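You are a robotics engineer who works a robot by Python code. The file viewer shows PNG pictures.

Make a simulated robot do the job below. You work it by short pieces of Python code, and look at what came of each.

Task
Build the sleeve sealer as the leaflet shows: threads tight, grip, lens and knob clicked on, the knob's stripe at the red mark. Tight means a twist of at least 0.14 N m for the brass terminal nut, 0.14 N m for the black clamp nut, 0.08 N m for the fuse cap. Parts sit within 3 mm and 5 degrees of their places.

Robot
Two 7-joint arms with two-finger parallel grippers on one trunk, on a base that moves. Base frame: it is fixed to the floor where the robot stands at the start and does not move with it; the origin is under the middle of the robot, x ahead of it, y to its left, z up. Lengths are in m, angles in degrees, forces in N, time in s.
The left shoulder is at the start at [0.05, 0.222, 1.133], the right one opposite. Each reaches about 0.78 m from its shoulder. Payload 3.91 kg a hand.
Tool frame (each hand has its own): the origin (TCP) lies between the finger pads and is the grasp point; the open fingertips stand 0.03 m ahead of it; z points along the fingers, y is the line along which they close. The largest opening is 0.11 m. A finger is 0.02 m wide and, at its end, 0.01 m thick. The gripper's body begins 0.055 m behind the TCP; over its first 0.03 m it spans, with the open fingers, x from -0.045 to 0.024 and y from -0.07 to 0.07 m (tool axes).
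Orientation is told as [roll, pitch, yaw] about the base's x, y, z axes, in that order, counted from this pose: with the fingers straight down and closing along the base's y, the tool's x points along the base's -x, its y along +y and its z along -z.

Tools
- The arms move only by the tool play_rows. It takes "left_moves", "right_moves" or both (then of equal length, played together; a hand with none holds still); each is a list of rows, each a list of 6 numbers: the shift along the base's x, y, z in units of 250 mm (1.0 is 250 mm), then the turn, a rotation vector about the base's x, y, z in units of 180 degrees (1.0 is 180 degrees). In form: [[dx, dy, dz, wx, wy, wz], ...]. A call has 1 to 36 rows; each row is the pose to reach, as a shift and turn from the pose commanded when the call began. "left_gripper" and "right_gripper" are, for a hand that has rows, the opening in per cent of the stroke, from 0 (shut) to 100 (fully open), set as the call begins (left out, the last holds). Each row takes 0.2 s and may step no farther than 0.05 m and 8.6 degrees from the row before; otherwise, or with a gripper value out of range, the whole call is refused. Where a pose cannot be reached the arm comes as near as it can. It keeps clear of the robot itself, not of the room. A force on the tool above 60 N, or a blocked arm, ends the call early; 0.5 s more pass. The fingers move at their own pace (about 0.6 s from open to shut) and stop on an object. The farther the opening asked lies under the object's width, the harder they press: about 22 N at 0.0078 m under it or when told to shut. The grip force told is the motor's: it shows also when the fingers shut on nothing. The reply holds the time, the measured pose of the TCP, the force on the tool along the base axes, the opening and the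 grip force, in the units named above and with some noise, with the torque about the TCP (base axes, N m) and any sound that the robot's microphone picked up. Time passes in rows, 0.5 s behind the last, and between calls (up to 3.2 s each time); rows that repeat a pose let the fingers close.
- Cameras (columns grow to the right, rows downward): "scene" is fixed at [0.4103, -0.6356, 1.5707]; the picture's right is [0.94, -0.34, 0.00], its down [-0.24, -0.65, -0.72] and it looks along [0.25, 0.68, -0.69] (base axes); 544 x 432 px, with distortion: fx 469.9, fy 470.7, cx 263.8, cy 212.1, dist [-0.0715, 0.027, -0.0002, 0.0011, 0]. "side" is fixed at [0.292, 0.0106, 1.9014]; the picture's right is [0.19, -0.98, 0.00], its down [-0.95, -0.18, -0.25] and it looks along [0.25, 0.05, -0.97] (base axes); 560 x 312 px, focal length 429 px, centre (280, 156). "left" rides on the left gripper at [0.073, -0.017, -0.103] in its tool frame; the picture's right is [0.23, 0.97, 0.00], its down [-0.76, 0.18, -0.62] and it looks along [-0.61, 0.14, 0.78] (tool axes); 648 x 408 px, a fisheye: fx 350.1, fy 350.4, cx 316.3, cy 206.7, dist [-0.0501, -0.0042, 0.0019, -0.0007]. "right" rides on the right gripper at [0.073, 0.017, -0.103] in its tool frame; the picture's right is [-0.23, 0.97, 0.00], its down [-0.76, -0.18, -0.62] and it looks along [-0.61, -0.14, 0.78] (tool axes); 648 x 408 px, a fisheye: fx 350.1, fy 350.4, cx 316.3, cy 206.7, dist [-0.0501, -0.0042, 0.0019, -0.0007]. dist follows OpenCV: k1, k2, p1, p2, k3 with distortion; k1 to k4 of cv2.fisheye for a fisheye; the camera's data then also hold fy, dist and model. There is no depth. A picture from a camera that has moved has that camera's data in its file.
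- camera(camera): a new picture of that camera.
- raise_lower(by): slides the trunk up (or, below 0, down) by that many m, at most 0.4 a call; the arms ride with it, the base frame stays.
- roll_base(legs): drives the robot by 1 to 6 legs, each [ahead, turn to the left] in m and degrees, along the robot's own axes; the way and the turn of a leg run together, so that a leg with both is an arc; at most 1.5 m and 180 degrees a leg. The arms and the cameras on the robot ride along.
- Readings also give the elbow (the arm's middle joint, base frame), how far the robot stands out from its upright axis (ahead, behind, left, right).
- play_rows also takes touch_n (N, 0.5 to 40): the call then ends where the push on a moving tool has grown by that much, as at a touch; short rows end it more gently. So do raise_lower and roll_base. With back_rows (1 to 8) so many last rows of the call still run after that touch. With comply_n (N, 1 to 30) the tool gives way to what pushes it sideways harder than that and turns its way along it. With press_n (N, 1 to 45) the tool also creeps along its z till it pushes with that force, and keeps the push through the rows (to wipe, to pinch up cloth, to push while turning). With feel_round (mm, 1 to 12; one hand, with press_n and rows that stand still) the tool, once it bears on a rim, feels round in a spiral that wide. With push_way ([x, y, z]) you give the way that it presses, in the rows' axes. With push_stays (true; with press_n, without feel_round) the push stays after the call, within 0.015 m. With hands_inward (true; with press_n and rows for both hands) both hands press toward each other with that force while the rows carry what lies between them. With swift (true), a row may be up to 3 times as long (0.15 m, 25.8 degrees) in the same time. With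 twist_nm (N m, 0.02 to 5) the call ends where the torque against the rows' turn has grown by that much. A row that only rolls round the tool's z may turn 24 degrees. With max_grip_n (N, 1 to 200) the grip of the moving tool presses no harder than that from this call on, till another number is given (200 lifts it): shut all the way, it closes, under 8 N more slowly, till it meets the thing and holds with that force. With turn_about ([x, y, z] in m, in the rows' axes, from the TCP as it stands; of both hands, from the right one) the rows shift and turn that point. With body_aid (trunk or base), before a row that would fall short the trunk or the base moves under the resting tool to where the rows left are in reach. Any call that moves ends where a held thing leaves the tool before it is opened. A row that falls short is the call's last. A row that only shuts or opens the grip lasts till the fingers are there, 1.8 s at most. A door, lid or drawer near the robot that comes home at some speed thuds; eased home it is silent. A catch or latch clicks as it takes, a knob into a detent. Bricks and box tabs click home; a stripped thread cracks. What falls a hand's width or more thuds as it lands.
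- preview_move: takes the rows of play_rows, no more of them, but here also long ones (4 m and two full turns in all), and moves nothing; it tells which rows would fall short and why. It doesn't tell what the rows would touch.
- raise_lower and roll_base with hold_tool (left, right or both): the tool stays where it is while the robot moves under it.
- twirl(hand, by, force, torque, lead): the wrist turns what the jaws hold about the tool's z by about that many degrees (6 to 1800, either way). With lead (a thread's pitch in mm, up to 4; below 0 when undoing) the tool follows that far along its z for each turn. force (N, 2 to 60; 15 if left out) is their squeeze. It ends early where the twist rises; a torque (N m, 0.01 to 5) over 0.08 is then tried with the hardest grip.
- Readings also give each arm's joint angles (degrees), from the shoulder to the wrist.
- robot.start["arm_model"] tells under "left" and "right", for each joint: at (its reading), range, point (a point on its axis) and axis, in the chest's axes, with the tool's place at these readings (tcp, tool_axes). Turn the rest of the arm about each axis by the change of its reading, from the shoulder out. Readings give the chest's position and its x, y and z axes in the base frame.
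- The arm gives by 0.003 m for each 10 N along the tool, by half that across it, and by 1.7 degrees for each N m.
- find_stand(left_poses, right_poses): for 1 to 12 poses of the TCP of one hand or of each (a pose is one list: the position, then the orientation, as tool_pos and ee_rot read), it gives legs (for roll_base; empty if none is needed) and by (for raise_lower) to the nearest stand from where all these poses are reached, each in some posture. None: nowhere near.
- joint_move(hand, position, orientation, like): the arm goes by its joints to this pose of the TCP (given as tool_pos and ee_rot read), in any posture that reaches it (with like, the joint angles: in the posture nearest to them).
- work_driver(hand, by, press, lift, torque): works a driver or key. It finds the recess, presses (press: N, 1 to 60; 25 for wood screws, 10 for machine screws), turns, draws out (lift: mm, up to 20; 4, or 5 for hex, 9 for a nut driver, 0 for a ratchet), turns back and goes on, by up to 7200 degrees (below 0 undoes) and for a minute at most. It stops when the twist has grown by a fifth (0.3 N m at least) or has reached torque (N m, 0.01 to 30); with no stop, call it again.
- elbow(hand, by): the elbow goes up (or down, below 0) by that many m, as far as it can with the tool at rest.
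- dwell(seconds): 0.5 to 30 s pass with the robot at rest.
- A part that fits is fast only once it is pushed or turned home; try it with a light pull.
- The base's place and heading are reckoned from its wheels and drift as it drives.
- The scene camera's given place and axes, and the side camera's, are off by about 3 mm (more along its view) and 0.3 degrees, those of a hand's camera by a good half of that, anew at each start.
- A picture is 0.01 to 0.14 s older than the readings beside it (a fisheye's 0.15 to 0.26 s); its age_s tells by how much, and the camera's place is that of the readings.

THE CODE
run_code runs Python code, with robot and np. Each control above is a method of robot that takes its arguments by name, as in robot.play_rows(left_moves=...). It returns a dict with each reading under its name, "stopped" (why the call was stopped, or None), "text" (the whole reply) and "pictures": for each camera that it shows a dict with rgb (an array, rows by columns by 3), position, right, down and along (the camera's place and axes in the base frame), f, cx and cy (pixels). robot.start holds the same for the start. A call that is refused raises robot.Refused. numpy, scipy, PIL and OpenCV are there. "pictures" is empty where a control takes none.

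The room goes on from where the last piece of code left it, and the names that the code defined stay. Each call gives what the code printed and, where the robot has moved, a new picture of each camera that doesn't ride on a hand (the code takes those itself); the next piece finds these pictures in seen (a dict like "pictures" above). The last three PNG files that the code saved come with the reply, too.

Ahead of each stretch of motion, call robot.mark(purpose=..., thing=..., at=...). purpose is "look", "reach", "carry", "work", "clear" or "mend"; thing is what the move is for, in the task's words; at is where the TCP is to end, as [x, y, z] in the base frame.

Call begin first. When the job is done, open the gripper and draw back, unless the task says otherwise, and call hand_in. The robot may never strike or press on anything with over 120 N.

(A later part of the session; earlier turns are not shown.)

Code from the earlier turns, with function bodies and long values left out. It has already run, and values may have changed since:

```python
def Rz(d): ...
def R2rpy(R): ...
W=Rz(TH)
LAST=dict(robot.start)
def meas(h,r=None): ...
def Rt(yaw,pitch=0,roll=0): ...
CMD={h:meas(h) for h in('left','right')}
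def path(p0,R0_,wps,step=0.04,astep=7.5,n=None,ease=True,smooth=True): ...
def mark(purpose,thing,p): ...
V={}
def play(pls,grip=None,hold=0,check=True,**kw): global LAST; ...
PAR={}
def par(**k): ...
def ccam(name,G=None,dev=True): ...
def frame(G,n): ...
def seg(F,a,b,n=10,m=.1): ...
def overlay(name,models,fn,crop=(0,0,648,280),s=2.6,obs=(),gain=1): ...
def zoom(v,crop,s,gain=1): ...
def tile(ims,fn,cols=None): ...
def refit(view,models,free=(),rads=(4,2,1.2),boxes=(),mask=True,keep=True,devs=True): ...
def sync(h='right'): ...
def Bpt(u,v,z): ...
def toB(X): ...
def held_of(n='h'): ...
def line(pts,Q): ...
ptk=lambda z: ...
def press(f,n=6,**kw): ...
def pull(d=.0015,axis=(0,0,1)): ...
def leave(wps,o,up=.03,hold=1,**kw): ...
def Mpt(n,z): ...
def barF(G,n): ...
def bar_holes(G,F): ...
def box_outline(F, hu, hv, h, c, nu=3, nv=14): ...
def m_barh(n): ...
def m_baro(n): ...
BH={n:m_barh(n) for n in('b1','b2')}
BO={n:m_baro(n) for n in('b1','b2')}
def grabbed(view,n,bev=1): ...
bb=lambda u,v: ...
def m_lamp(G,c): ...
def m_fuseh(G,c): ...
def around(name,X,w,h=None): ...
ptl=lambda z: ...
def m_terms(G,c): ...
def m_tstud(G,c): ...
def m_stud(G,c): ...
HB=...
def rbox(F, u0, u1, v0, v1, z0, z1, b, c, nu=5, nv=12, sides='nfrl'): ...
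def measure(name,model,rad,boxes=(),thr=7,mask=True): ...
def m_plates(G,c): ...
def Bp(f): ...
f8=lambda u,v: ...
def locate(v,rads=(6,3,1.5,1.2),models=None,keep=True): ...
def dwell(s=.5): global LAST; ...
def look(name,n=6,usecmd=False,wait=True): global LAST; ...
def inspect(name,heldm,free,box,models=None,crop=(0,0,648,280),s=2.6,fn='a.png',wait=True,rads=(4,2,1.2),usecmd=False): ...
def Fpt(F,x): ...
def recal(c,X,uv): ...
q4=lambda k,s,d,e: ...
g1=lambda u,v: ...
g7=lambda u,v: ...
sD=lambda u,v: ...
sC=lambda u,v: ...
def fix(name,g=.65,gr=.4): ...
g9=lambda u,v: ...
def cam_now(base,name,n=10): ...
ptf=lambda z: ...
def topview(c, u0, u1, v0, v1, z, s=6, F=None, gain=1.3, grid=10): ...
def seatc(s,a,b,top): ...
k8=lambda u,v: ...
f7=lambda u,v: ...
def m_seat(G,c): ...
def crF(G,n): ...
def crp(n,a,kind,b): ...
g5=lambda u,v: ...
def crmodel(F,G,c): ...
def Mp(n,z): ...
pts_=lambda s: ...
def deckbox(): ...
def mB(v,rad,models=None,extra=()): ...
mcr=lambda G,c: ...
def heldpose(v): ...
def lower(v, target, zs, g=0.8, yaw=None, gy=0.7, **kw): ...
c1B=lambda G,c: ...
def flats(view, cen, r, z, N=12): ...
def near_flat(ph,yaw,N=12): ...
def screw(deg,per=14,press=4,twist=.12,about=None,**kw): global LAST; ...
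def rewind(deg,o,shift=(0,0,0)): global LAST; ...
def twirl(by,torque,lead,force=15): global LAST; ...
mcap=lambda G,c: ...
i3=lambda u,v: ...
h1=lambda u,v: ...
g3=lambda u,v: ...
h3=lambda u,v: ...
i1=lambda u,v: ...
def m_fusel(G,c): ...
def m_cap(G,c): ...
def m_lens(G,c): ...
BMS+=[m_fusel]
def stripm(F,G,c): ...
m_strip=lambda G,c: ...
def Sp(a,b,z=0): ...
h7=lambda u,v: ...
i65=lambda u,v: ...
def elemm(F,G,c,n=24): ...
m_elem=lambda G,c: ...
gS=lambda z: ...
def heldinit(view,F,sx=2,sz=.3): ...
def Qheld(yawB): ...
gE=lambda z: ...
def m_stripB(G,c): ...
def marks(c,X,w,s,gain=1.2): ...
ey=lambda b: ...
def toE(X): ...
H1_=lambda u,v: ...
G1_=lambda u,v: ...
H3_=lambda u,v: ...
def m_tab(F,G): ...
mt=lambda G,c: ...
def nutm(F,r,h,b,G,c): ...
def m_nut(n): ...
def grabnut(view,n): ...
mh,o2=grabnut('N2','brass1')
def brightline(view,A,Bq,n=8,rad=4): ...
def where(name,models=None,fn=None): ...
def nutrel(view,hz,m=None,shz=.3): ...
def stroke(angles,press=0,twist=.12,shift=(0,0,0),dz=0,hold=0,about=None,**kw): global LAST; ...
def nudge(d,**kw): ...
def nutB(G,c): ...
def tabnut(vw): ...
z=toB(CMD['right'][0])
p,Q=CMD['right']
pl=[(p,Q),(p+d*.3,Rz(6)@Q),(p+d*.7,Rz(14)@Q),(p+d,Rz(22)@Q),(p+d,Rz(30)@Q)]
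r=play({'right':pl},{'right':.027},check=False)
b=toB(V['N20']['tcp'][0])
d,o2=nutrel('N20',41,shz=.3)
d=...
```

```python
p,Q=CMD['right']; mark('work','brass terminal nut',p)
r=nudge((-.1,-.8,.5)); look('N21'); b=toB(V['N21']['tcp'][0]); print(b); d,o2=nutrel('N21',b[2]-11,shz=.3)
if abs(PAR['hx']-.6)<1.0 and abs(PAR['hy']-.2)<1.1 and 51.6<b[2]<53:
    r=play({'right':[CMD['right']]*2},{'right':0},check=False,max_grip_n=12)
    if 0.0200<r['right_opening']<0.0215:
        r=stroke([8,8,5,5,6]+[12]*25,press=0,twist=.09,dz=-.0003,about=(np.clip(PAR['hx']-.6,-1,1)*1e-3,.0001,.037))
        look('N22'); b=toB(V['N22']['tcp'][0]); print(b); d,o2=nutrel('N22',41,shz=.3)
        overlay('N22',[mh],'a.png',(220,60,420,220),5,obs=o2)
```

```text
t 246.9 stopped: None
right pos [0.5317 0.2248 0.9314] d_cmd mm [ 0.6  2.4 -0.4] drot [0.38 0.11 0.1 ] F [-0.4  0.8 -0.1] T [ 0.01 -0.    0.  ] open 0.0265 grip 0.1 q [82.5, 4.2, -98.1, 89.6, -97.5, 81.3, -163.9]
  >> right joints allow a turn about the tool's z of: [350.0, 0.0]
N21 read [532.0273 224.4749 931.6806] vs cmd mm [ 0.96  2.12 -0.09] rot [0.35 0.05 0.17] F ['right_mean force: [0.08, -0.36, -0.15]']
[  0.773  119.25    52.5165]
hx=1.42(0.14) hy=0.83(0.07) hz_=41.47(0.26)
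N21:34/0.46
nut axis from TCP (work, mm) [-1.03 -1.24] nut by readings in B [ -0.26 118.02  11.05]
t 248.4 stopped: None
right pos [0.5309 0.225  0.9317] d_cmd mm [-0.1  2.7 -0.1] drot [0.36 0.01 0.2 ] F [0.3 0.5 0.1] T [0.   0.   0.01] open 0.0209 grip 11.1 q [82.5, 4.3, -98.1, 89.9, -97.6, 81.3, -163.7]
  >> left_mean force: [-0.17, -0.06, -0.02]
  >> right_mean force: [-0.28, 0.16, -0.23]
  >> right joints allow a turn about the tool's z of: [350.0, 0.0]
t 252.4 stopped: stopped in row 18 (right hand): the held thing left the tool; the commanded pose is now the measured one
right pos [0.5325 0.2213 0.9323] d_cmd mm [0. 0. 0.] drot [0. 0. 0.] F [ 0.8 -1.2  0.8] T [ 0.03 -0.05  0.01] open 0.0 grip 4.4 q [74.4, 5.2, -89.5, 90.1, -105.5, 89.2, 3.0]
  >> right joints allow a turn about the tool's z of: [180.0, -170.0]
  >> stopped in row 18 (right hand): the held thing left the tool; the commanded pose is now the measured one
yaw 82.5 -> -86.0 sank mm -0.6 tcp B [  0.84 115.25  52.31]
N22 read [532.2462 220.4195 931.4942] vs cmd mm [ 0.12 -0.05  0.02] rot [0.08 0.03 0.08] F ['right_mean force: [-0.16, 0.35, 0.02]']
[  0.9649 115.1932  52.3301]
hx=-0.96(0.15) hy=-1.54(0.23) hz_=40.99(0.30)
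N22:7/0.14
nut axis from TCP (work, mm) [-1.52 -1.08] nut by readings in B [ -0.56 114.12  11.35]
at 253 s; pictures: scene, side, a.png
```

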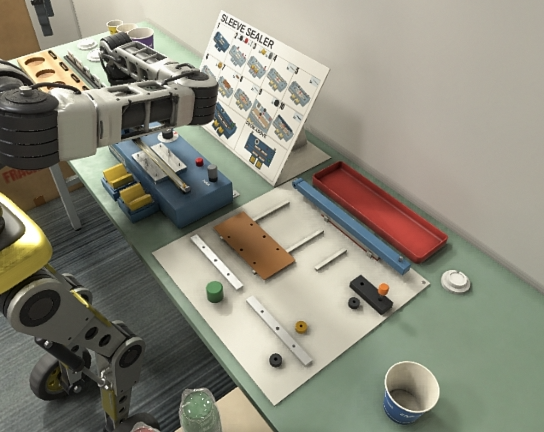

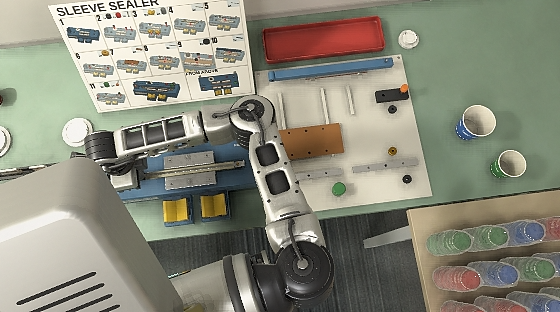

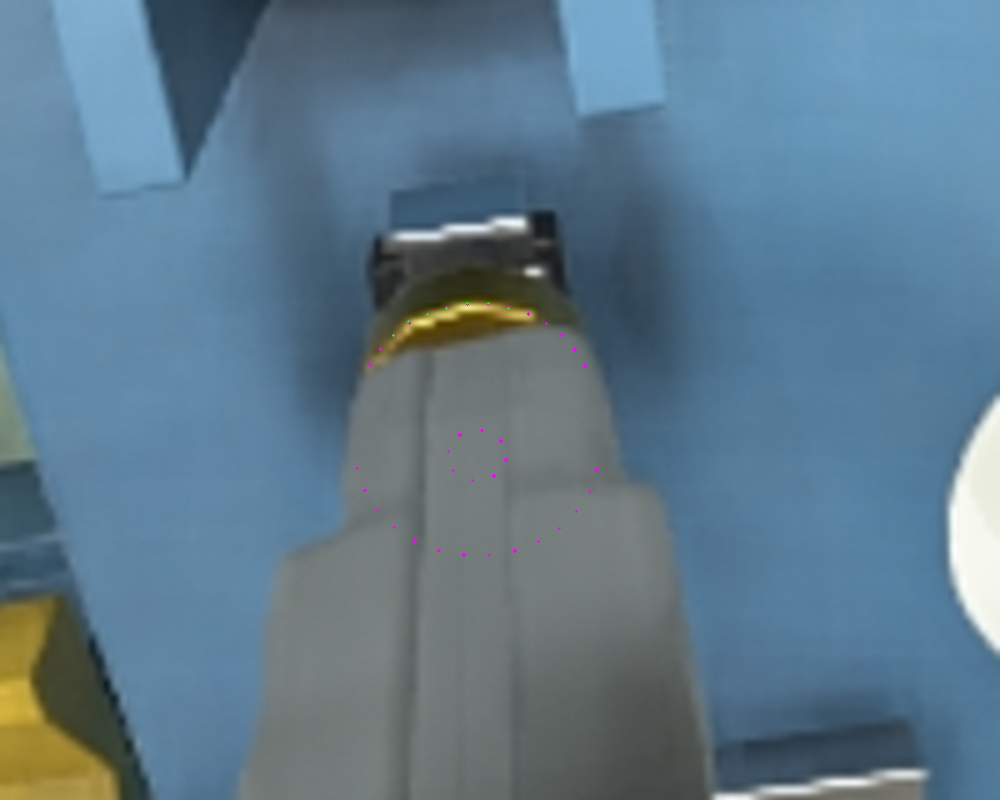

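```python
p,Q=CMD['right']; tgt=Bpt(0,117.6,52.5); mark('mend','brass terminal nut',Bpt(0,118,47.5))
Q2=Rt(-65)
r=play({'right':[(p+[0,0,.0004],Q),(p+[0,0,.0004],Q)]+path(p,Q,[(tgt,Q2)],n=3,ease=False)},{'right':.027},check=False)
look('N23'); b=toB(V['N23']['tcp'][0]); print(b); d,o2=nutrel('N23',b[2]-10.8,shz=.3)
HB['N23']=HB['N11']; o=locate('N23',(4,2,1.2),BMS,keep=False); print(toB(ccam('N23')['T'][0]))
par(qu=(0,.15),qv=(118.1,.15),qz=(11,2)); o=refit('N23',[nutB],['qu','qv','qz'],rads=(3,1.5,1.2),mask=1,keep=False,devs=False)
ph=flats('N23',Bpt(0,118.1,PAR['qz']+12.4),10.4,Bpt(0,0,PAR['qz']+12.4)[2]*1e3); print(near_flat(ph,-65))
im=overlay('N23',[nutB,lambda G,c:[seg(frame(G,'B'),(-6,134,20.3),(6,134,20.3),5,0)]],'a.png',(220,60,420,220),5,obs=o)
```

```text
t 254.5 stopped: None
right pos [0.5315 0.2237 0.9322] d_cmd mm [0.2 0.9 0.5] drot [-0.   0.  -0.1] F [0.8 0.1 0.7] T [-0.02 -0.    0.  ] open 0.0271 grip 0.2 q [75.8, 4.7, -91.1, 89.8, -104.2, 87.8, -17.5]
  >> right joints allow a turn about the tool's z of: [200.0, -150.0]
N23 read [531.8475 223.5369 932.4691] vs cmd mm [0.58 0.72 0.8 ] rot [ 0.01  0.03 -0.11] F ['right_mean force: [0.07, -0.06, 0.25]']
[  0.587  118.3132  53.305 ]
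hx=-0.83(0.15) hy=-0.29(0.07) hz_=42.46(0.26)
N23:33/0.25
nut axis from TCP (work, mm) [ 0.06 -0.87] nut by readings in B [  0.64 117.44  10.84]
N23 dev [-0.57, 0.18, -0.52, -0.03, -0.08, 0.03] n 72 med 0.31
[  0.0227 118.4929  52.7805]
qu=0.03(0.06) qv=118.10(0.13) qz=11.15(0.25)
N23:34/0.28
r 10.64 amp 0.162 flat normal at 10.2
-79.79102045908675
at 255 s; pictures: scene, side, a.png
```

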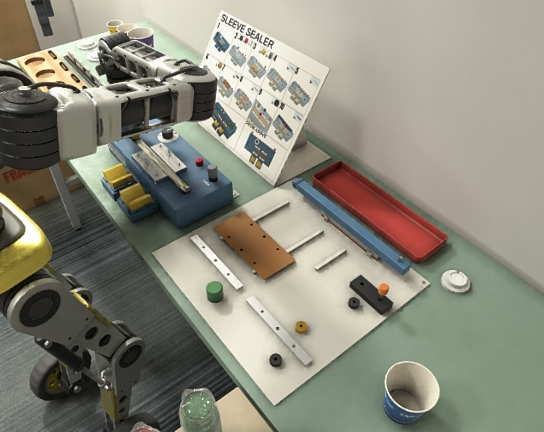

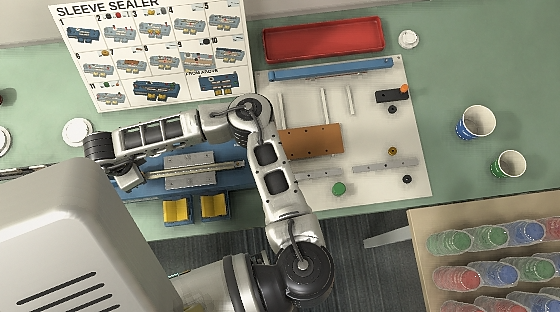

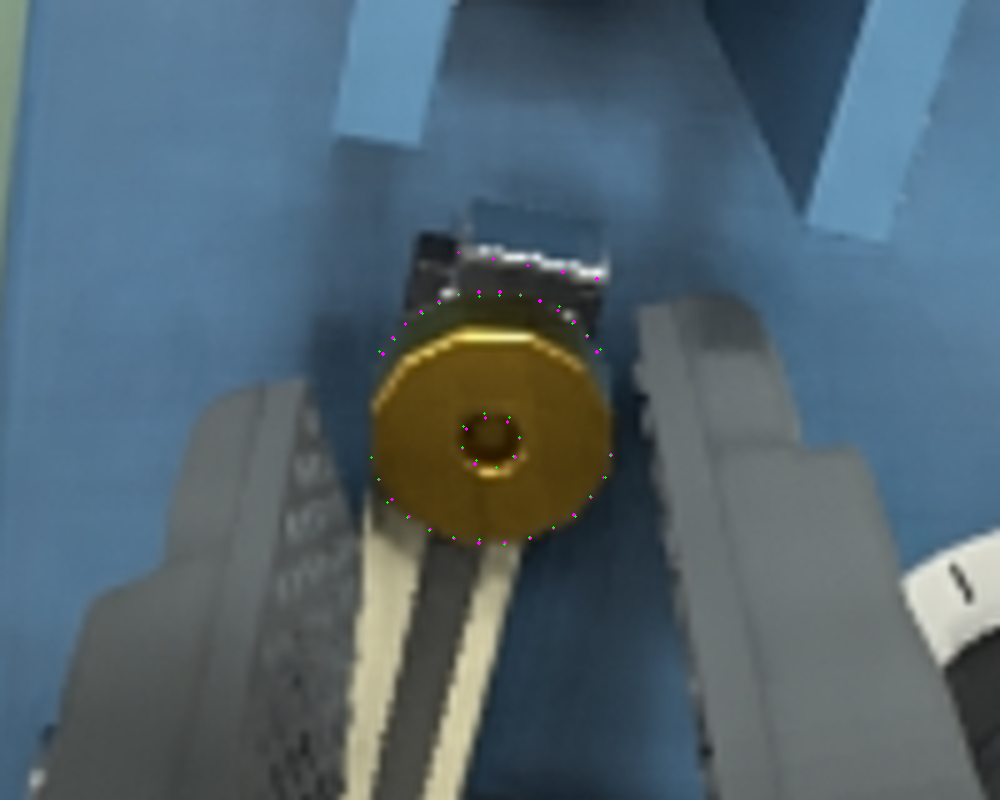

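```python
p,Q=CMD['right']; AX=p+np.array([.0002,-.0005,0]); OFF=np.array([.0055,0,0])
Q2=Rt(-49); p2=AX-Q2@OFF; mark('work','brass terminal nut',p2-[0,0,.0055])
r=play({'right':path(p,Q,[(p2,Q2)],n=2,ease=False)+[(p2-[0,0,dz],Q2) for dz in (.002,.004,.0056)]},check=False,touch_n=3)
look('N24'); b=toB(V['N24']['tcp'][0]); print(b)
def nutrel2(view,hz,hx0,m=None,shz=.3):
    m=m or mh; par(hx=(hx0,2),hy=(0,2),hz_=(hz,shz),hra=(0,.1),hrb=(0,.1),hrc=(0,.1))
    o=refit(view,[m],['hx','hy','hz_'],rads=(5,2.5,1.2),mask=1,keep=False,devs=False); p,Q=V[view]['tcp']; d=Q@held_of()
    print('nut by readings in B',toB(p+d).round(2)); return d,o
d,o2=nutrel2('N24',b[2]-11,5.5); overlay('N24',[mh],'a.png',(220,60,420,220),5,obs=o2)
```

```text
t 256.4 stopped: None
right pos [0.5347 0.219  0.9262] d_cmd mm [-0.4  0.8  0.1] drot [ 0.   0.  -0.1] F [-1.   0.6  0.4] T [-0.   -0.01  0.  ] open 0.0271 grip 0.0 q [76.4, 5.7, -92.5, 89.9, -103.6, 86.2, -34.0]
  >> right joints allow a turn about the tool's z of: [220.0, -140.0]
N24 read [534.6435 218.848  926.4447] vs cmd mm [-0.43  0.68  0.38] rot [-0.02 -0.03 -0.09] F ['right_mean force: [-0.14, 0.24, -0.29]']
[  3.3516 113.6058  47.2806]
hx=6.34(0.14) hy=0.38(0.06) hz_=36.03(0.25)
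N24:34/0.34
nut by readings in B [ -0.46 118.65  11.24]
at 257 s; pictures: scene, side, a.png
```

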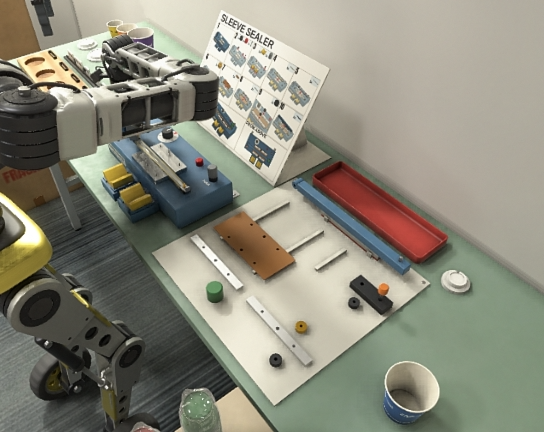

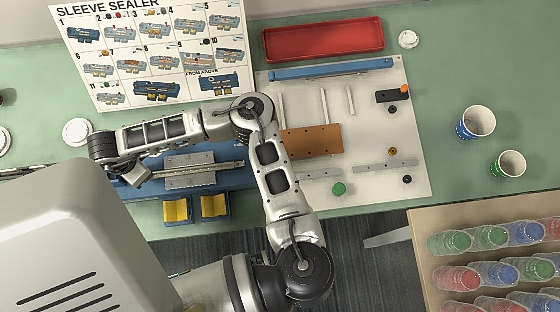

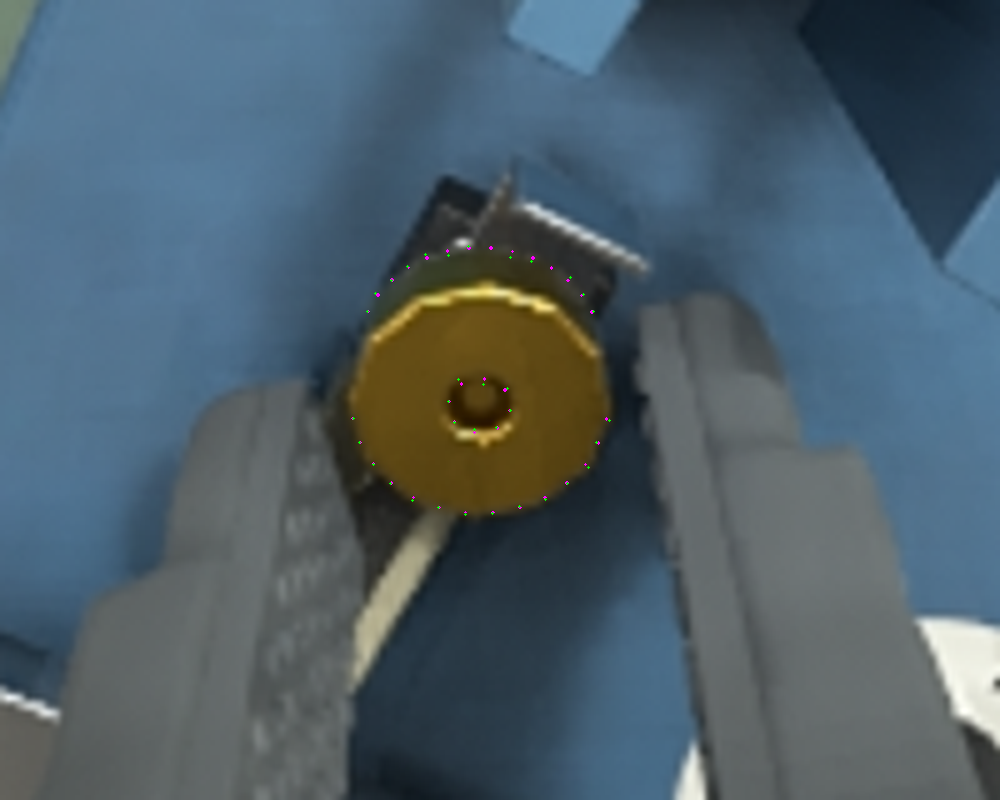

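```python
OFF=np.array([.0057,.0001,0])
def back(deg,o,about,per=18):
    global LAST
    p,Q=CMD['right']; n=int(np.ceil(deg/per))
    rows=[[0]*6]+[[0,0,0,0,0,deg*(i+1)/n/180] for i in range(n)]
    r=robot.play_rows(right_moves=rows,right_gripper=o/.11*100,turn_about=[float(x) for x in W@Q@np.array(about)]); LAST=r; CMD['right']=meas('right'); sync()
    print('back t',r['t'],r['stopped'],'yaw',R2rpy(CMD['right'][1])[2].round(1),'axis B',toB(CMD['right'][0]+CMD['right'][1]@np.array(about)).round(2),'F',np.round(W.T@np.array(r['right_force']),1)); return r
def shut(f=12,n=1):
    global LAST
    r=robot.play_rows(right_moves=[[0]*6]*n,right_gripper=0,max_grip_n=f); LAST=r; print('shut t',r['t'],'open',r['right_opening'],'grip',r['right_grasp_force'],'F',np.round(W.T@np.array(r['right_force']),1)); return r
r=shut(14)
r=stroke([9]*10,twist=.1,about=OFF,dz=-.00015)
if not r['stopped']:
    r=back(90,.026,OFF); r=shut(14); r=stroke([9]*10,twist=.1,about=OFF,dz=-.00015)
look('N25'); b=toB(V['N25']['tcp'][0]); d,o2=nutrel2('N25',36.2,6); overlay('N25',[mh],'a.png',(220,60,420,220),5,obs=o2)
```

```text
shut t 257.5 open 0.021 grip 12.5 F [ 1.5  2.4 -0.6]
t 260.0 stopped: None
right pos [0.5263 0.2197 0.9265] d_cmd mm [0. 0. 0.] drot [0. 0. 0.] F [ 1.  -0.2  0.5] T [-0.02  0.01  0.  ] open 0.0209 grip 12.9 q [69.2, 5.1, -85.4, 91.0, -110.7, 93.0, 55.6]
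  >> right joints allow a turn about the tool's z of: [130.0, -230.0]
yaw -49.1 -> -139.1 sank mm -0.3 tcp B [ -5.32 114.16  47.23]
back t 261.9 None yaw -48.5 axis B [  0.18 118.01  47.61] F [ 0.4  0.5 -0.5]
shut t 262.4 open 0.0212 grip 12.9 F [ 0.7  0.6 -0.2]
t 264.9 stopped: None
right pos [0.5273 0.2202 0.9273] d_cmd mm [0. 0. 0.] drot [0. 0. 0.] F [ 1.9  1.7 -0.2] T [ 0.   -0.05 -0.02] open 0.0211 grip 12.5 q [69.7, 5.2, -85.5, 91.2, -110.4, 92.9, 55.7]
  >> right joints allow a turn about the tool's z of: [130.0, -230.0]
yaw -48.9 -> -139.0 sank mm -1.1 tcp B [ -4.03 114.75  47.42]
N25 read [527.2257 219.9007 926.5128] vs cmd mm [-0.03 -0.04 -0.07] rot [ 0.09 -0.07 -0.04] F ['right_mean force: [1.25, 2.43, -0.31]']
hx=5.99(0.14) hy=0.23(0.08) hz_=35.90(0.26)
N25:24/0.34
nut by readings in B [  0.76 118.49  11.47]
at 265 s; pictures: scene, side, a.png
```

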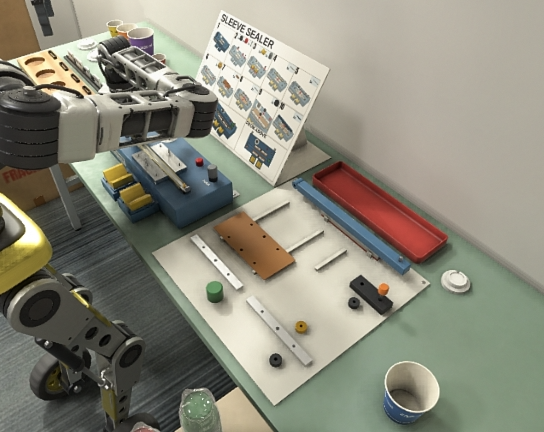

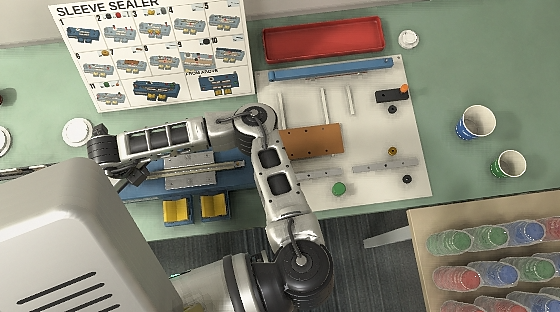

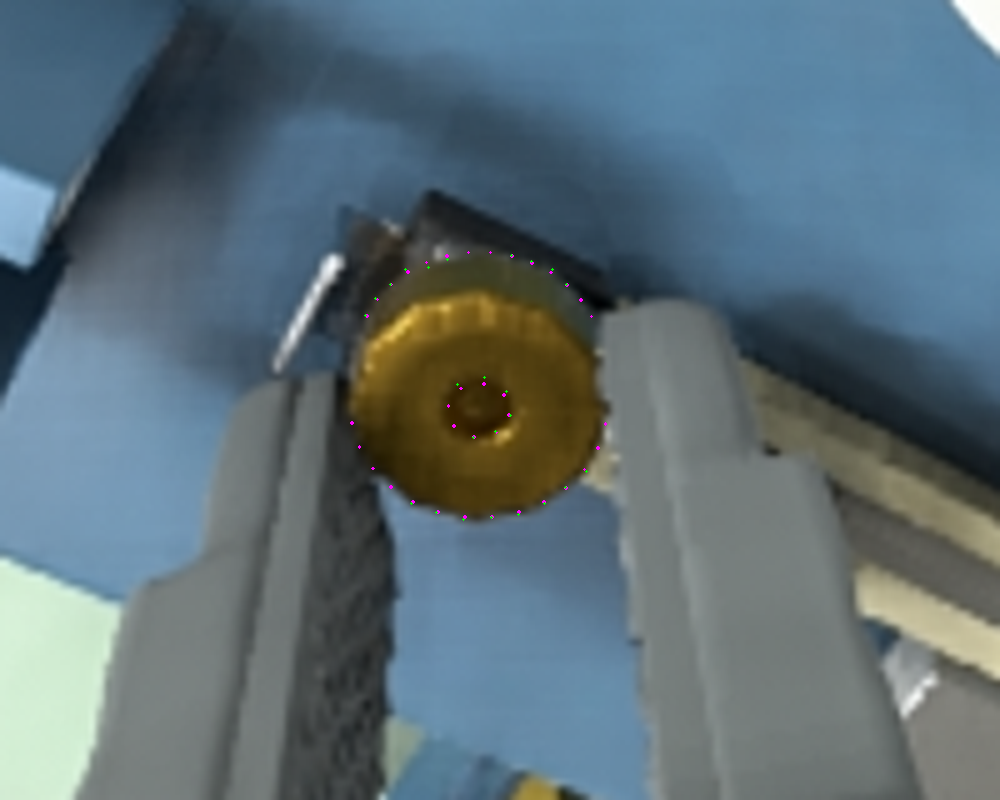

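```python
for i in range(3):
    r=back(90,.026,OFF); r=shut(14); r=stroke([9]*10,twist=.1,about=OFF,dz=-.00015)
    if r['stopped']: break
look('N26'); print(LAST['text']); b=toB(V['N26']['tcp'][0]); d,o2=nutrel2('N26',36.2,6); overlay('N26',[mh],'a.png',(220,60,420,220),5,obs=o2)
```

```text
back t 267.0 None yaw -48.9 axis B [ -0.23 118.06  46.71] F [ 0.9 -0.2  0.1]
shut t 267.6 open 0.021 grip 11.7 F [-0.4 -0.5  0.1]
t 270.0 stopped: None
right pos [0.5267 0.2187 0.9261] d_cmd mm [0. 0. 0.] drot [0. 0. 0.] F [-2.8 -1.3  0.2] T [0.   0.07 0.02] open 0.0209 grip 12.7 q [69.6, 5.2, -85.5, 90.8, -110.0, 92.8, 55.4]
  >> right joints allow a turn about the tool's z of: [130.0, -230.0]
yaw -49.0 -> -139.1 sank mm 0.8 tcp B [ -5.09 113.42  47.02]
back t 272.5 None yaw -48.8 axis B [ -0.15 116.98  47.09] F [ 0.2 -0.2 -0.1]
shut t 273.1 open 0.0211 grip 12.5 F [ 0.6 -0.1  0.4]
t 275.7 stopped: None
right pos [0.5271 0.2199 0.9253] d_cmd mm [0. 0. 0.] drot [0. 0. 0.] F [-0.2 -0.   1.7] T [0.   0.01 0.03] open 0.021 grip 12.4 q [69.7, 5.3, -85.7, 91.3, -110.4, 92.7, 55.9]
  >> right joints allow a turn about the tool's z of: [130.0, -230.0]
yaw -48.9 -> -139.1 sank mm 0.8 tcp B [ -4.6  113.8   46.76]
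back t 277.6 None yaw -48.9 axis B [  0.14 117.03  45.84] F [0.6 0.1 0.8]
shut t 278.2 open 0.0208 grip 13.4 F [-0.3 -0.6 -0.8]
t 279.4 stopped: stopped in row 3 (right hand): the torque grew by the amount asked; the commanded pose is now the measured one
right pos [0.534  0.2174 0.9256] d_cmd mm [0. 0. 0.] drot [0. 0. 0.] F [-0.2  0.3 -0.3] T [ 0.05  0.02 -0.04] open 0.0208 grip 12.7 q [75.6, 5.8, -92.0, 90.4, -104.5, 86.8, -15.0]
  >> right joints allow a turn about the tool's z of: [200.0, -150.0]
  >> stopped in row 3 (right hand): the torque grew by the amount asked; the commanded pose is now the measured one
yaw -48.9 -> -67.9 sank mm -0.7 tcp B [  2.45 112.12  45.68]
N26 read [533.7078 217.3498 924.8397] vs cmd mm [-0.04 -0.   -0.  ] rot [ 0.   -0.    0.05] F ['right_mean force: [-0.22, 0.23, 0.08]']
t: 279.9
left_tool_pos: [0.3005, 0.5671, 1.1502]
left_ee_rot: [-0.4, -0.1, -2.3]
left_force: [0.0, -0.2, -0.2]
left_mean force: [-0.24, -0.32, 0.35]
left_wrist_torque: [-0.01, 0.0, -0.01]
left_opening: 0.1102
left_grasp_force: 0.0
left_joint angles: [113.8, 69.4, -91.3, 116.9, -72.3, 104.5, -162.2]
left_elbow: [0.0313, 0.6472, 1.2608]
right_tool_pos: [0.4426, 0.3695, 0.9256]
right_ee_rot: [0.1, -0.1, -50.2]
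right_force: [-0.2, 0.0, 0.4]
right_mean force: [-0.22, 0.23, 0.08]
right_wrist_torque: [-0.03, 0.01, -0.04]
right_opening: 0.0207
right_grasp_force: 12.9
right_joint angles: [75.6, 5.8, -92.0, 90.4, -104.5, 86.8, -15.1]
right_elbow: [0.5467, 0.0994, 1.1355]
trunk travel left (down, up): [-0.454, 0.029]
robot x, y, heading: [0.1386, 0.138, 29.6]
stands out: [0.441, 0.293, 0.557, 0.293]
chest position: [0.1364, 0.1362, 1.212]
chest axes: [[0.8693, 0.4944, 0.0], [-0.4944, 0.8693, 0.0], [0.0, 0.0, 1.0]]
hx=6.26(0.13) hy=0.13(0.08) hz_=36.24(0.26)
N26:27/0.33
nut by readings in B [  0.27 117.97   9.43]
at 280 s; pictures: scene, side, a.png
```

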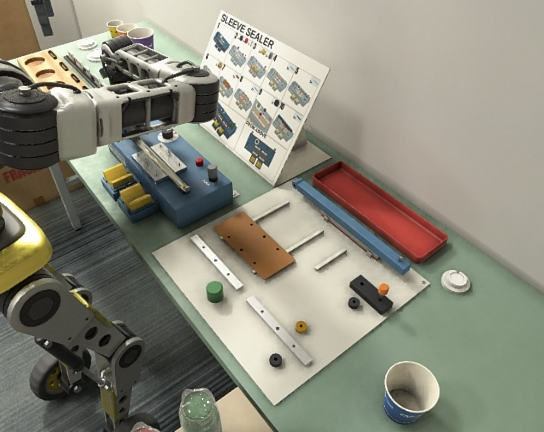

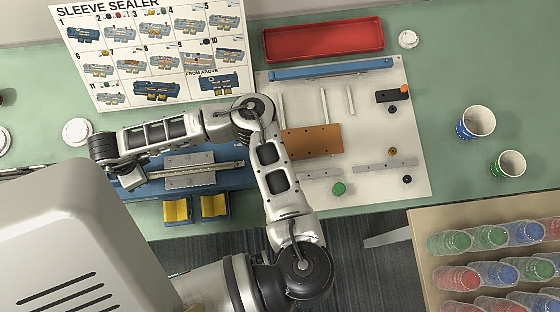

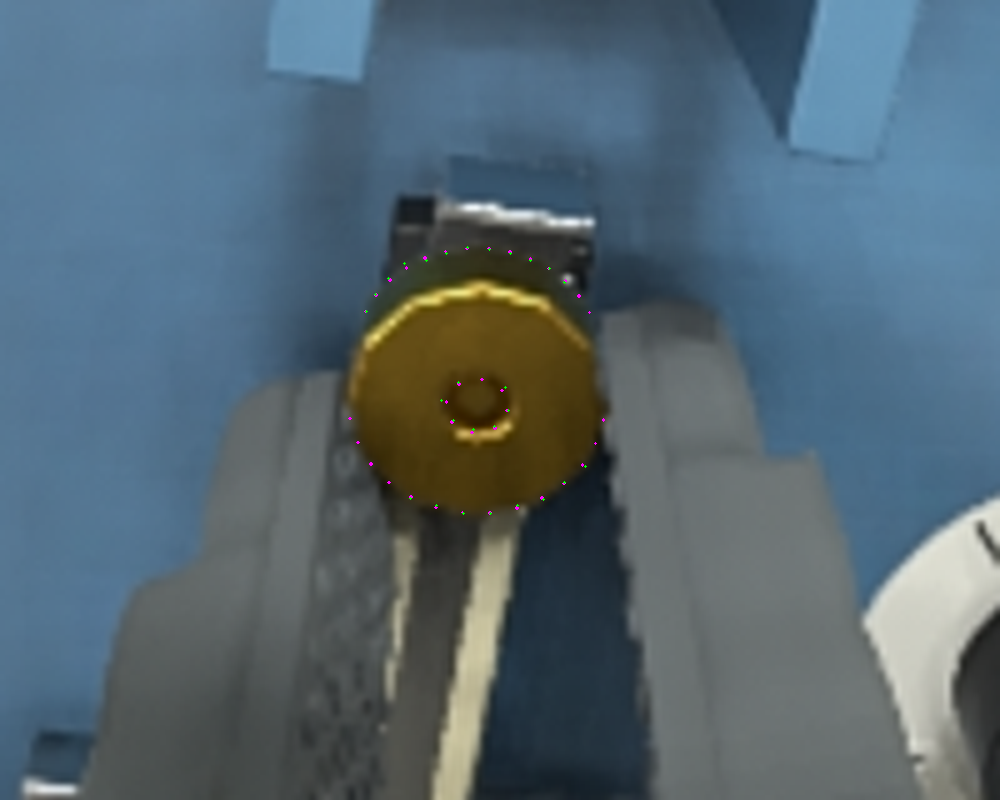

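```python
def torq(n=1):
    T=[]
    for i in range(n):
        r=robot.dwell(seconds=.5); T.append(W.T@np.array(r['right_wrist_torque']))
    print('T',np.round(np.mean(T,0),3),np.round(np.array(T)[:,2],2),'F',[l for l in r['text'].split('\n') if 'right_mean' in l or 'heard' in l]); return np.mean(T,0)
r=shut(200)
r=stroke([2.5]*16,twist=.19,about=OFF)
```

```text
shut t 280.4 open 0.0206 grip 21.7 F [-0.3 -0.2  0.1]
t 283.2 stopped: stopped in row 6 (right hand): the torque grew by the amount asked; the commanded pose is now the measured one
right pos [0.5327 0.2176 0.9253] d_cmd mm [0. 0. 0.] drot [0. 0. 0.] F [ 0.6 -0.6 -0.3] T [ 0.02 -0.04 -0.06] open 0.0206 grip 21.2 q [74.9, 5.9, -91.2, 90.5, -105.1, 87.5, -3.2]
  >> right joints allow a turn about the tool's z of: [190.0, -170.0]
  >> stopped in row 6 (right hand): the torque grew by the amount asked; the commanded pose is now the measured one
yaw -67.9 -> -79.6 sank mm 0.3 tcp B [  1.18 112.05  46.3 ]
at 283 s; pictures: scene, side
```

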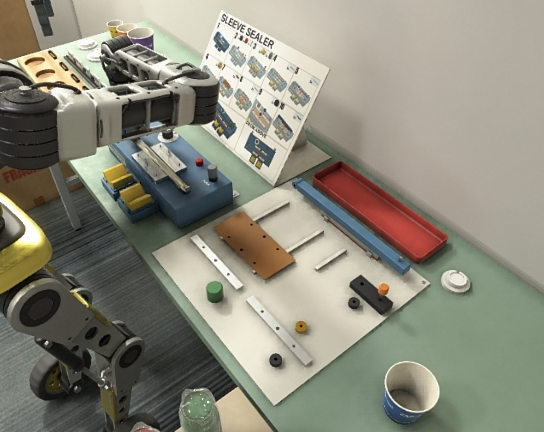

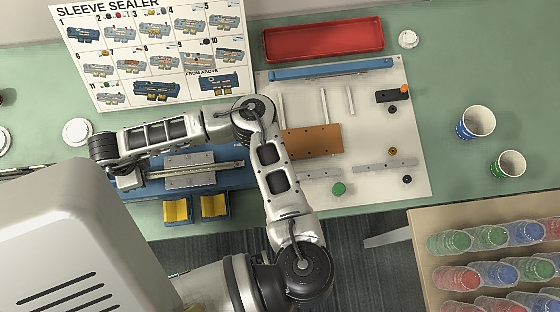

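```python
r=stroke([1,1],twist=None,about=OFF,hold=2); T=torq(2)
```

```text
t 284.0 stopped: None
right pos [0.5326 0.2176 0.9253] d_cmd mm [0. 0. 0.] drot [0. 0. 0.] F [-0.1  0.3  0.5] T [-0.01 -0.04  0.12] open 0.0206 grip 21.8 q [74.8, 5.9, -91.1, 90.6, -105.1, 87.6, -1.8]
  >> left_mean force: [0.04, -0.48, -0.02]
  >> right_mean force: [0.14, -0.19, 0.08]
  >> right joints allow a turn about the tool's z of: [190.0, -170.0]
yaw -79.7 -> -81.0 sank mm 0.0 tcp B [  0.29 112.06  46.22]
T [-0.002  0.043  0.055] [0.06 0.05] F ['right_mean force: [-0.43, -0.14, 0.39]']
at 285 s; pictures: scene, side
```

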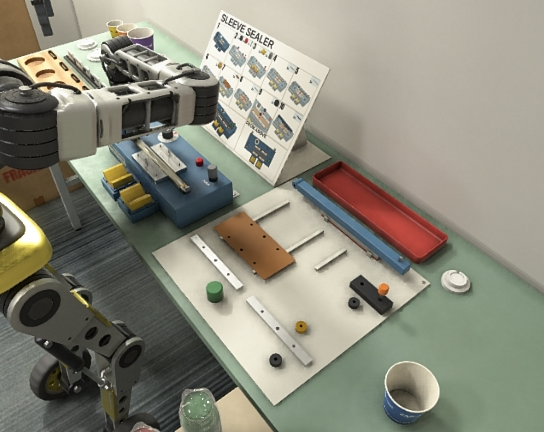

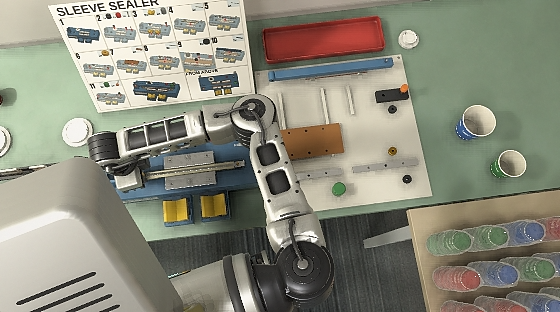

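```python
r=stroke([2]*12,twist=.19,about=OFF)
look('N27'); d,o2=nutrel2('N27',36.2,6)
HB['N27']=(np.array([-6,-11,22.]),np.array([17,11,40.])); o=locate('N27',(4,2,1.2),BMS,keep=False); print(toB(ccam('N27')['T'][0]))
par(qu=(0,.15),qv=(118.1,.15),qz=(10.4,2)); o=refit('N27',[nutB],['qu','qv','qz'],rads=(3,1.5,1.2),mask=1,keep=False,devs=False)
for vw in ['N26','N27']:
    ph=flats(vw,Bpt(0,118.1,22.8) if vw=='N27' else V[vw]['tcp'][0]+V[vw]['tcp'][1]@np.array([.00626,.00013,.0238]),10.4,(Bpt(0,0,22.8)[2] if vw=='N27' else V[vw]['tcp'][0][2]-.0238)*1e3); print(near_flat(ph,R2rpy(V[vw]['tcp'][1])[2]),R2rpy(V[vw]['tcp'][1])[2])
overlay('N27',[nutB],'a.png',(220,60,420,220),5,obs=o)
```

```text
t 288.5 stopped: None
right pos [0.5293 0.2178 0.9251] d_cmd mm [0. 0. 0.] drot [0. 0. 0.] F [-2.5 -0.9  1. ] T [-0.02  0.06  0.07] open 0.0207 grip 21.6 q [73.2, 5.7, -89.4, 90.6, -106.4, 89.3, 22.0]
  >> right joints allow a turn about the tool's z of: [160.0, -190.0]
yaw -81.1 -> -105.1 sank mm 0.2 tcp B [ -1.66 112.3   46.11]
N27 read [529.6391 217.5099 925.2834] vs cmd mm [ 0.   -0.    0.01] rot [ 0.01  0.06 -0.08] F ['right_mean force: [-2.15, -1.6, 0.24]']
hx=6.69(0.14) hy=0.42(0.08) hz_=35.73(0.26)
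N27:27/0.35
nut by readings in B [  0.31 118.56  10.36]
N27 dev [-0.08, -0.08, 0.02, -0.14, 0.07, -0.15] n 89 med 0.32
[ -1.7409 112.2186  46.141 ]
qu=0.04(0.09) qv=118.33(0.12) qz=10.17(0.27)
N27:27/0.41
r 10.65 amp 0.221 flat normal at 22.8
-67.18252619354249 -67.80803236012177
r 10.87 amp 0.083 flat normal at 7.1
-112.90243046560437 -105.1457008610977
at 289 s; pictures: scene, side, a.png
```

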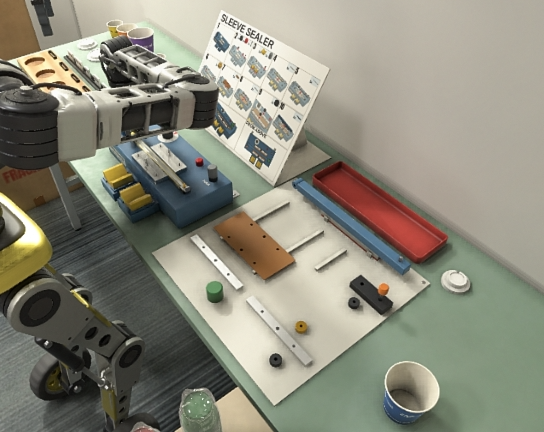

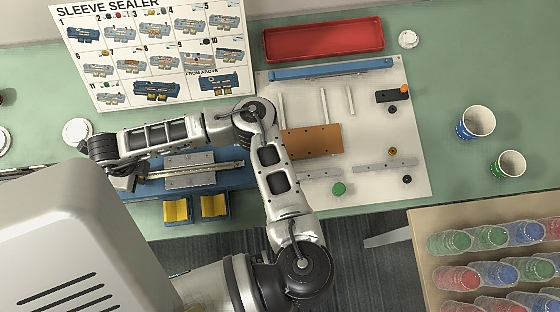

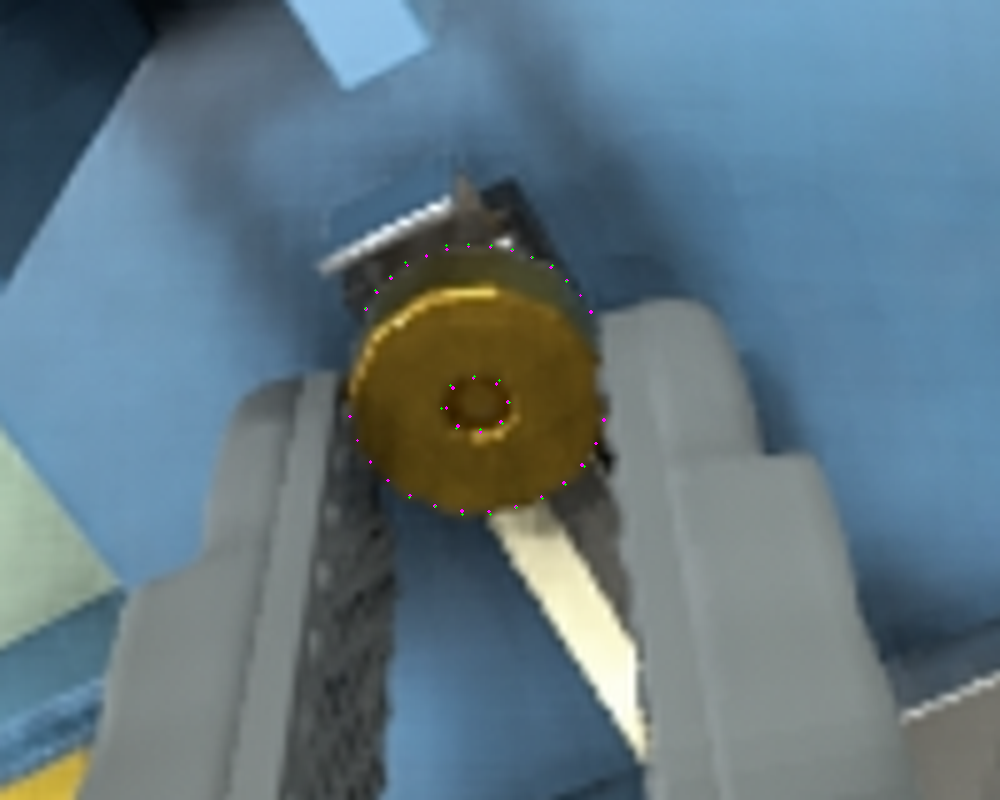

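```python
T=torq(2)
r=stroke([1.5]*6,twist=.16,about=OFF)
```

```text
T [-0.07  -0.004  0.005] [0.   0.01] F ['right_mean force: [-2.16, -1.4, 0.53]']
t 292.5 stopped: stopped in row 6 (right hand): the torque grew by the amount asked; the commanded pose is now the measured one
right pos [0.5288 0.2169 0.9254] d_cmd mm [0. 0. 0.] drot [0. 0. 0.] F [-1.5  0.2 -0.2] T [-0.03 -0.05 -0.06] open 0.0206 grip 21.5 q [72.6, 6.0, -88.8, 91.3, -107.2, 89.5, 30.3]
  >> right joints allow a turn about the tool's z of: [160.0, -200.0]
  >> stopped in row 6 (right hand): the torque grew by the amount asked; the commanded pose is now the measured one
yaw -105.2 -> -113.2 sank mm -0.3 tcp B [ -2.69 111.82  46.01]
at 293 s; pictures: scene, side
```

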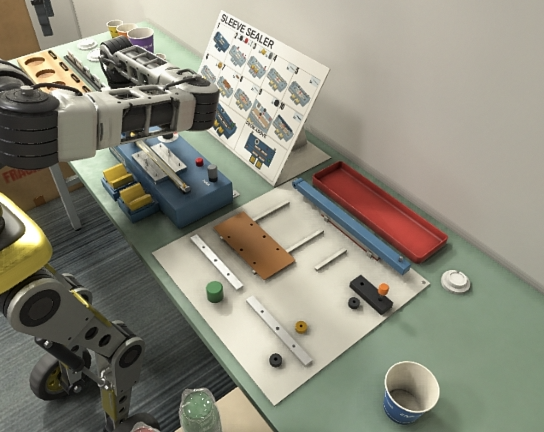

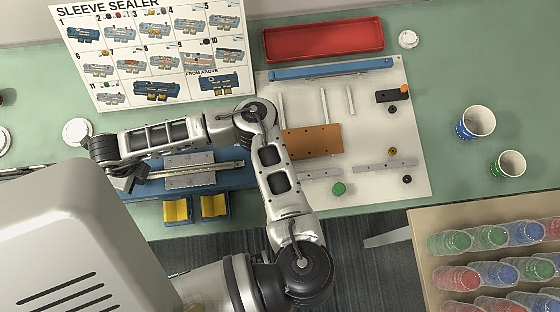

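```python
look('N28',n=10)
ims=[]
for vw in ['N24','N25','N26','N27','N28']:
    d,o2=nutrel2(vw,36.0,6.3,shz=.01); c=ccam(vw); p,Q=c['T']; cen=p+Q@(held_of()-[0,0,.0124])
    ph=flats(vw,cen,10.6,cen[2]*1e3); y=R2rpy(Q)[2]; print(vw,'tool yaw',round(y,1),'nut rel',round(near_flat(ph,y)-y,1))
    ims.append(zoom(c,(282,102,350,170),7,1.5))
tile(ims[1:],'a.png',cols=2)
```

```text
N28 read [528.6107 217.0164 925.17  ] vs cmd mm [-0.   -0.   -0.01] rot [ 0.   -0.01  0.03] F ['right_mean force: [-0.66, -0.08, -0.08]']
hx=6.38(0.05) hy=0.36(0.05) hz_=36.00(0.01)
N24:33/0.30
nut by readings in B [ -0.5  118.67  11.28]
r 10.71 amp 0.112 flat normal at 10.2
N24 tool yaw -49.1 nut rel -0.7
hx=5.95(0.06) hy=0.23(0.08) hz_=36.00(0.01)
N25:24/0.38
nut by readings in B [  0.73 118.47  11.37]
r 10.49 amp 0.167 flat normal at 9.2
N25 tool yaw -139.0 nut rel -1.8
hx=6.37(0.05) hy=0.17(0.07) hz_=36.00(0.01)
N26:27/0.34
nut by readings in B [  0.26 118.08   9.67]
r 10.64 amp 0.208 flat normal at 22.8
N26 tool yaw -67.8 nut rel 0.6
hx=6.55(0.05) hy=0.35(0.07) hz_=36.00(0.01)
N27:27/0.42
nut by readings in B [  0.2  118.44  10.1 ]
r 10.93 amp 0.101 flat normal at 7.9
N27 tool yaw -105.3 nut rel -6.8
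hx=6.88(0.05) hy=0.25(0.07) hz_=36.00(0.01)
N28:29/0.40
nut by readings in B [  0.19 118.13  10.02]
r 10.82 amp 0.118 flat normal at 10.3
N28 tool yaw -113.1 nut rel 3.4
at 293 s; pictures: scene, side, a.png
```

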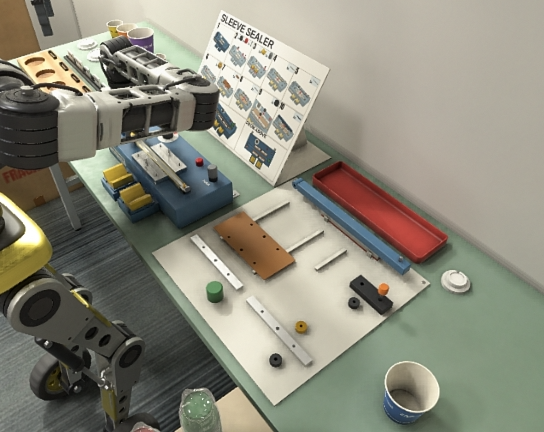

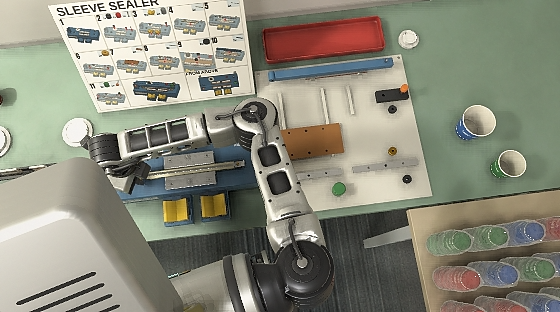

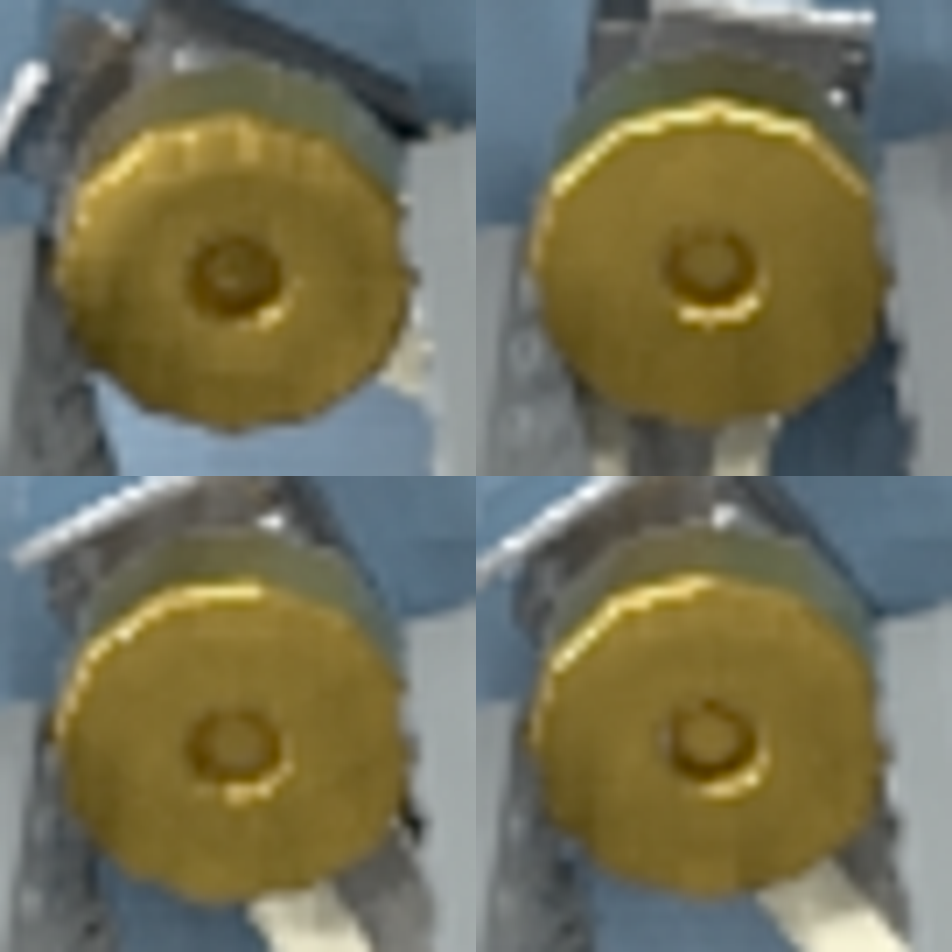

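```python
p,Q=CMD['right']; tg=Mp('brass2',12.4-3+30+22); print(tg)
mark('clear','brass terminal nut',p+[0,0,.03])
Qn=Rt(-75)
pl=[(p,Q)]+path(p,Q,[(p+[0,0,.03],Q),(np.array([.53,.12,.968]),Rt(-105))],ease=False)
mark('reach','second brass terminal nut',tg-[0,0,.022])
r=leave([(np.array([.53,.12,.968]),Rt(-105)),(np.array([.533,-.15,.965]),Rt(-90)),(tg+[0,.03,.025],Rt(-77)),(tg,Qn)],.031,up=.03,hold=0)
look('O1',usecmd=True)
o=refit('O1',[m_nut('brass2'),m_nut('black1'),m_nut('black2')]+[BH['b2'],BO['b2']],['brass2u','brass2v'],rads=(5,2.5,1.2),keep=False)
c=ccam('O1'); cen=Mp('brass2',12.4); ph=flats('O1',cen,10.6,cen[2]*1e3); print(near_flat(ph,-75), c['T'][0]*1e3, cen*1e3)
overlay('O1',[m_nut('brass2'),m_nut('black1'),m_nut('black2'),BH['b2'],BO['b2']],'a.png',obs=o)
```

```text
[ 0.5333 -0.4084  0.8849]
t 297.7 stopped: None
right pos [ 0.5334 -0.4082  0.8849] d_cmd mm [0.1 0.2 0. ] drot [0.19 0.05 0.3 ] F [0.2 0.4 0.1] T [ 0.03 -0.02  0.  ] open 0.0305 grip 0.1 q [64.1, 101.8, -96.7, 97.0, -88.1, 57.6, -99.1]
  >> right joints allow a turn about the tool's z of: [270.0, -70.0]
O1 read [ 533.3567 -408.5644  884.73  ] vs cmd mm [ 0.01 -0.13 -0.17] rot [ 0.09 -0.    0.11] F ['right_mean force: [-0.15, 0.0, -0.37]']
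brass2u=532.24(0.08) brass2v=-408.67(0.07)
O1:36/0.19  O1:36/0.17  O1:36/0.18  O1:10/0.43  O1:8/0.09
O1 dev [-1.24, -0.06, -1.14, 0.04, 0.01, 0.03]
r 10.64 amp 0.165 flat normal at 14.6
-75.39573687091683 [ 532.1192 -408.6286  883.5907] [ 532.239  -408.6708  835.8982]
at 298 s; pictures: scene, side, a.png
```

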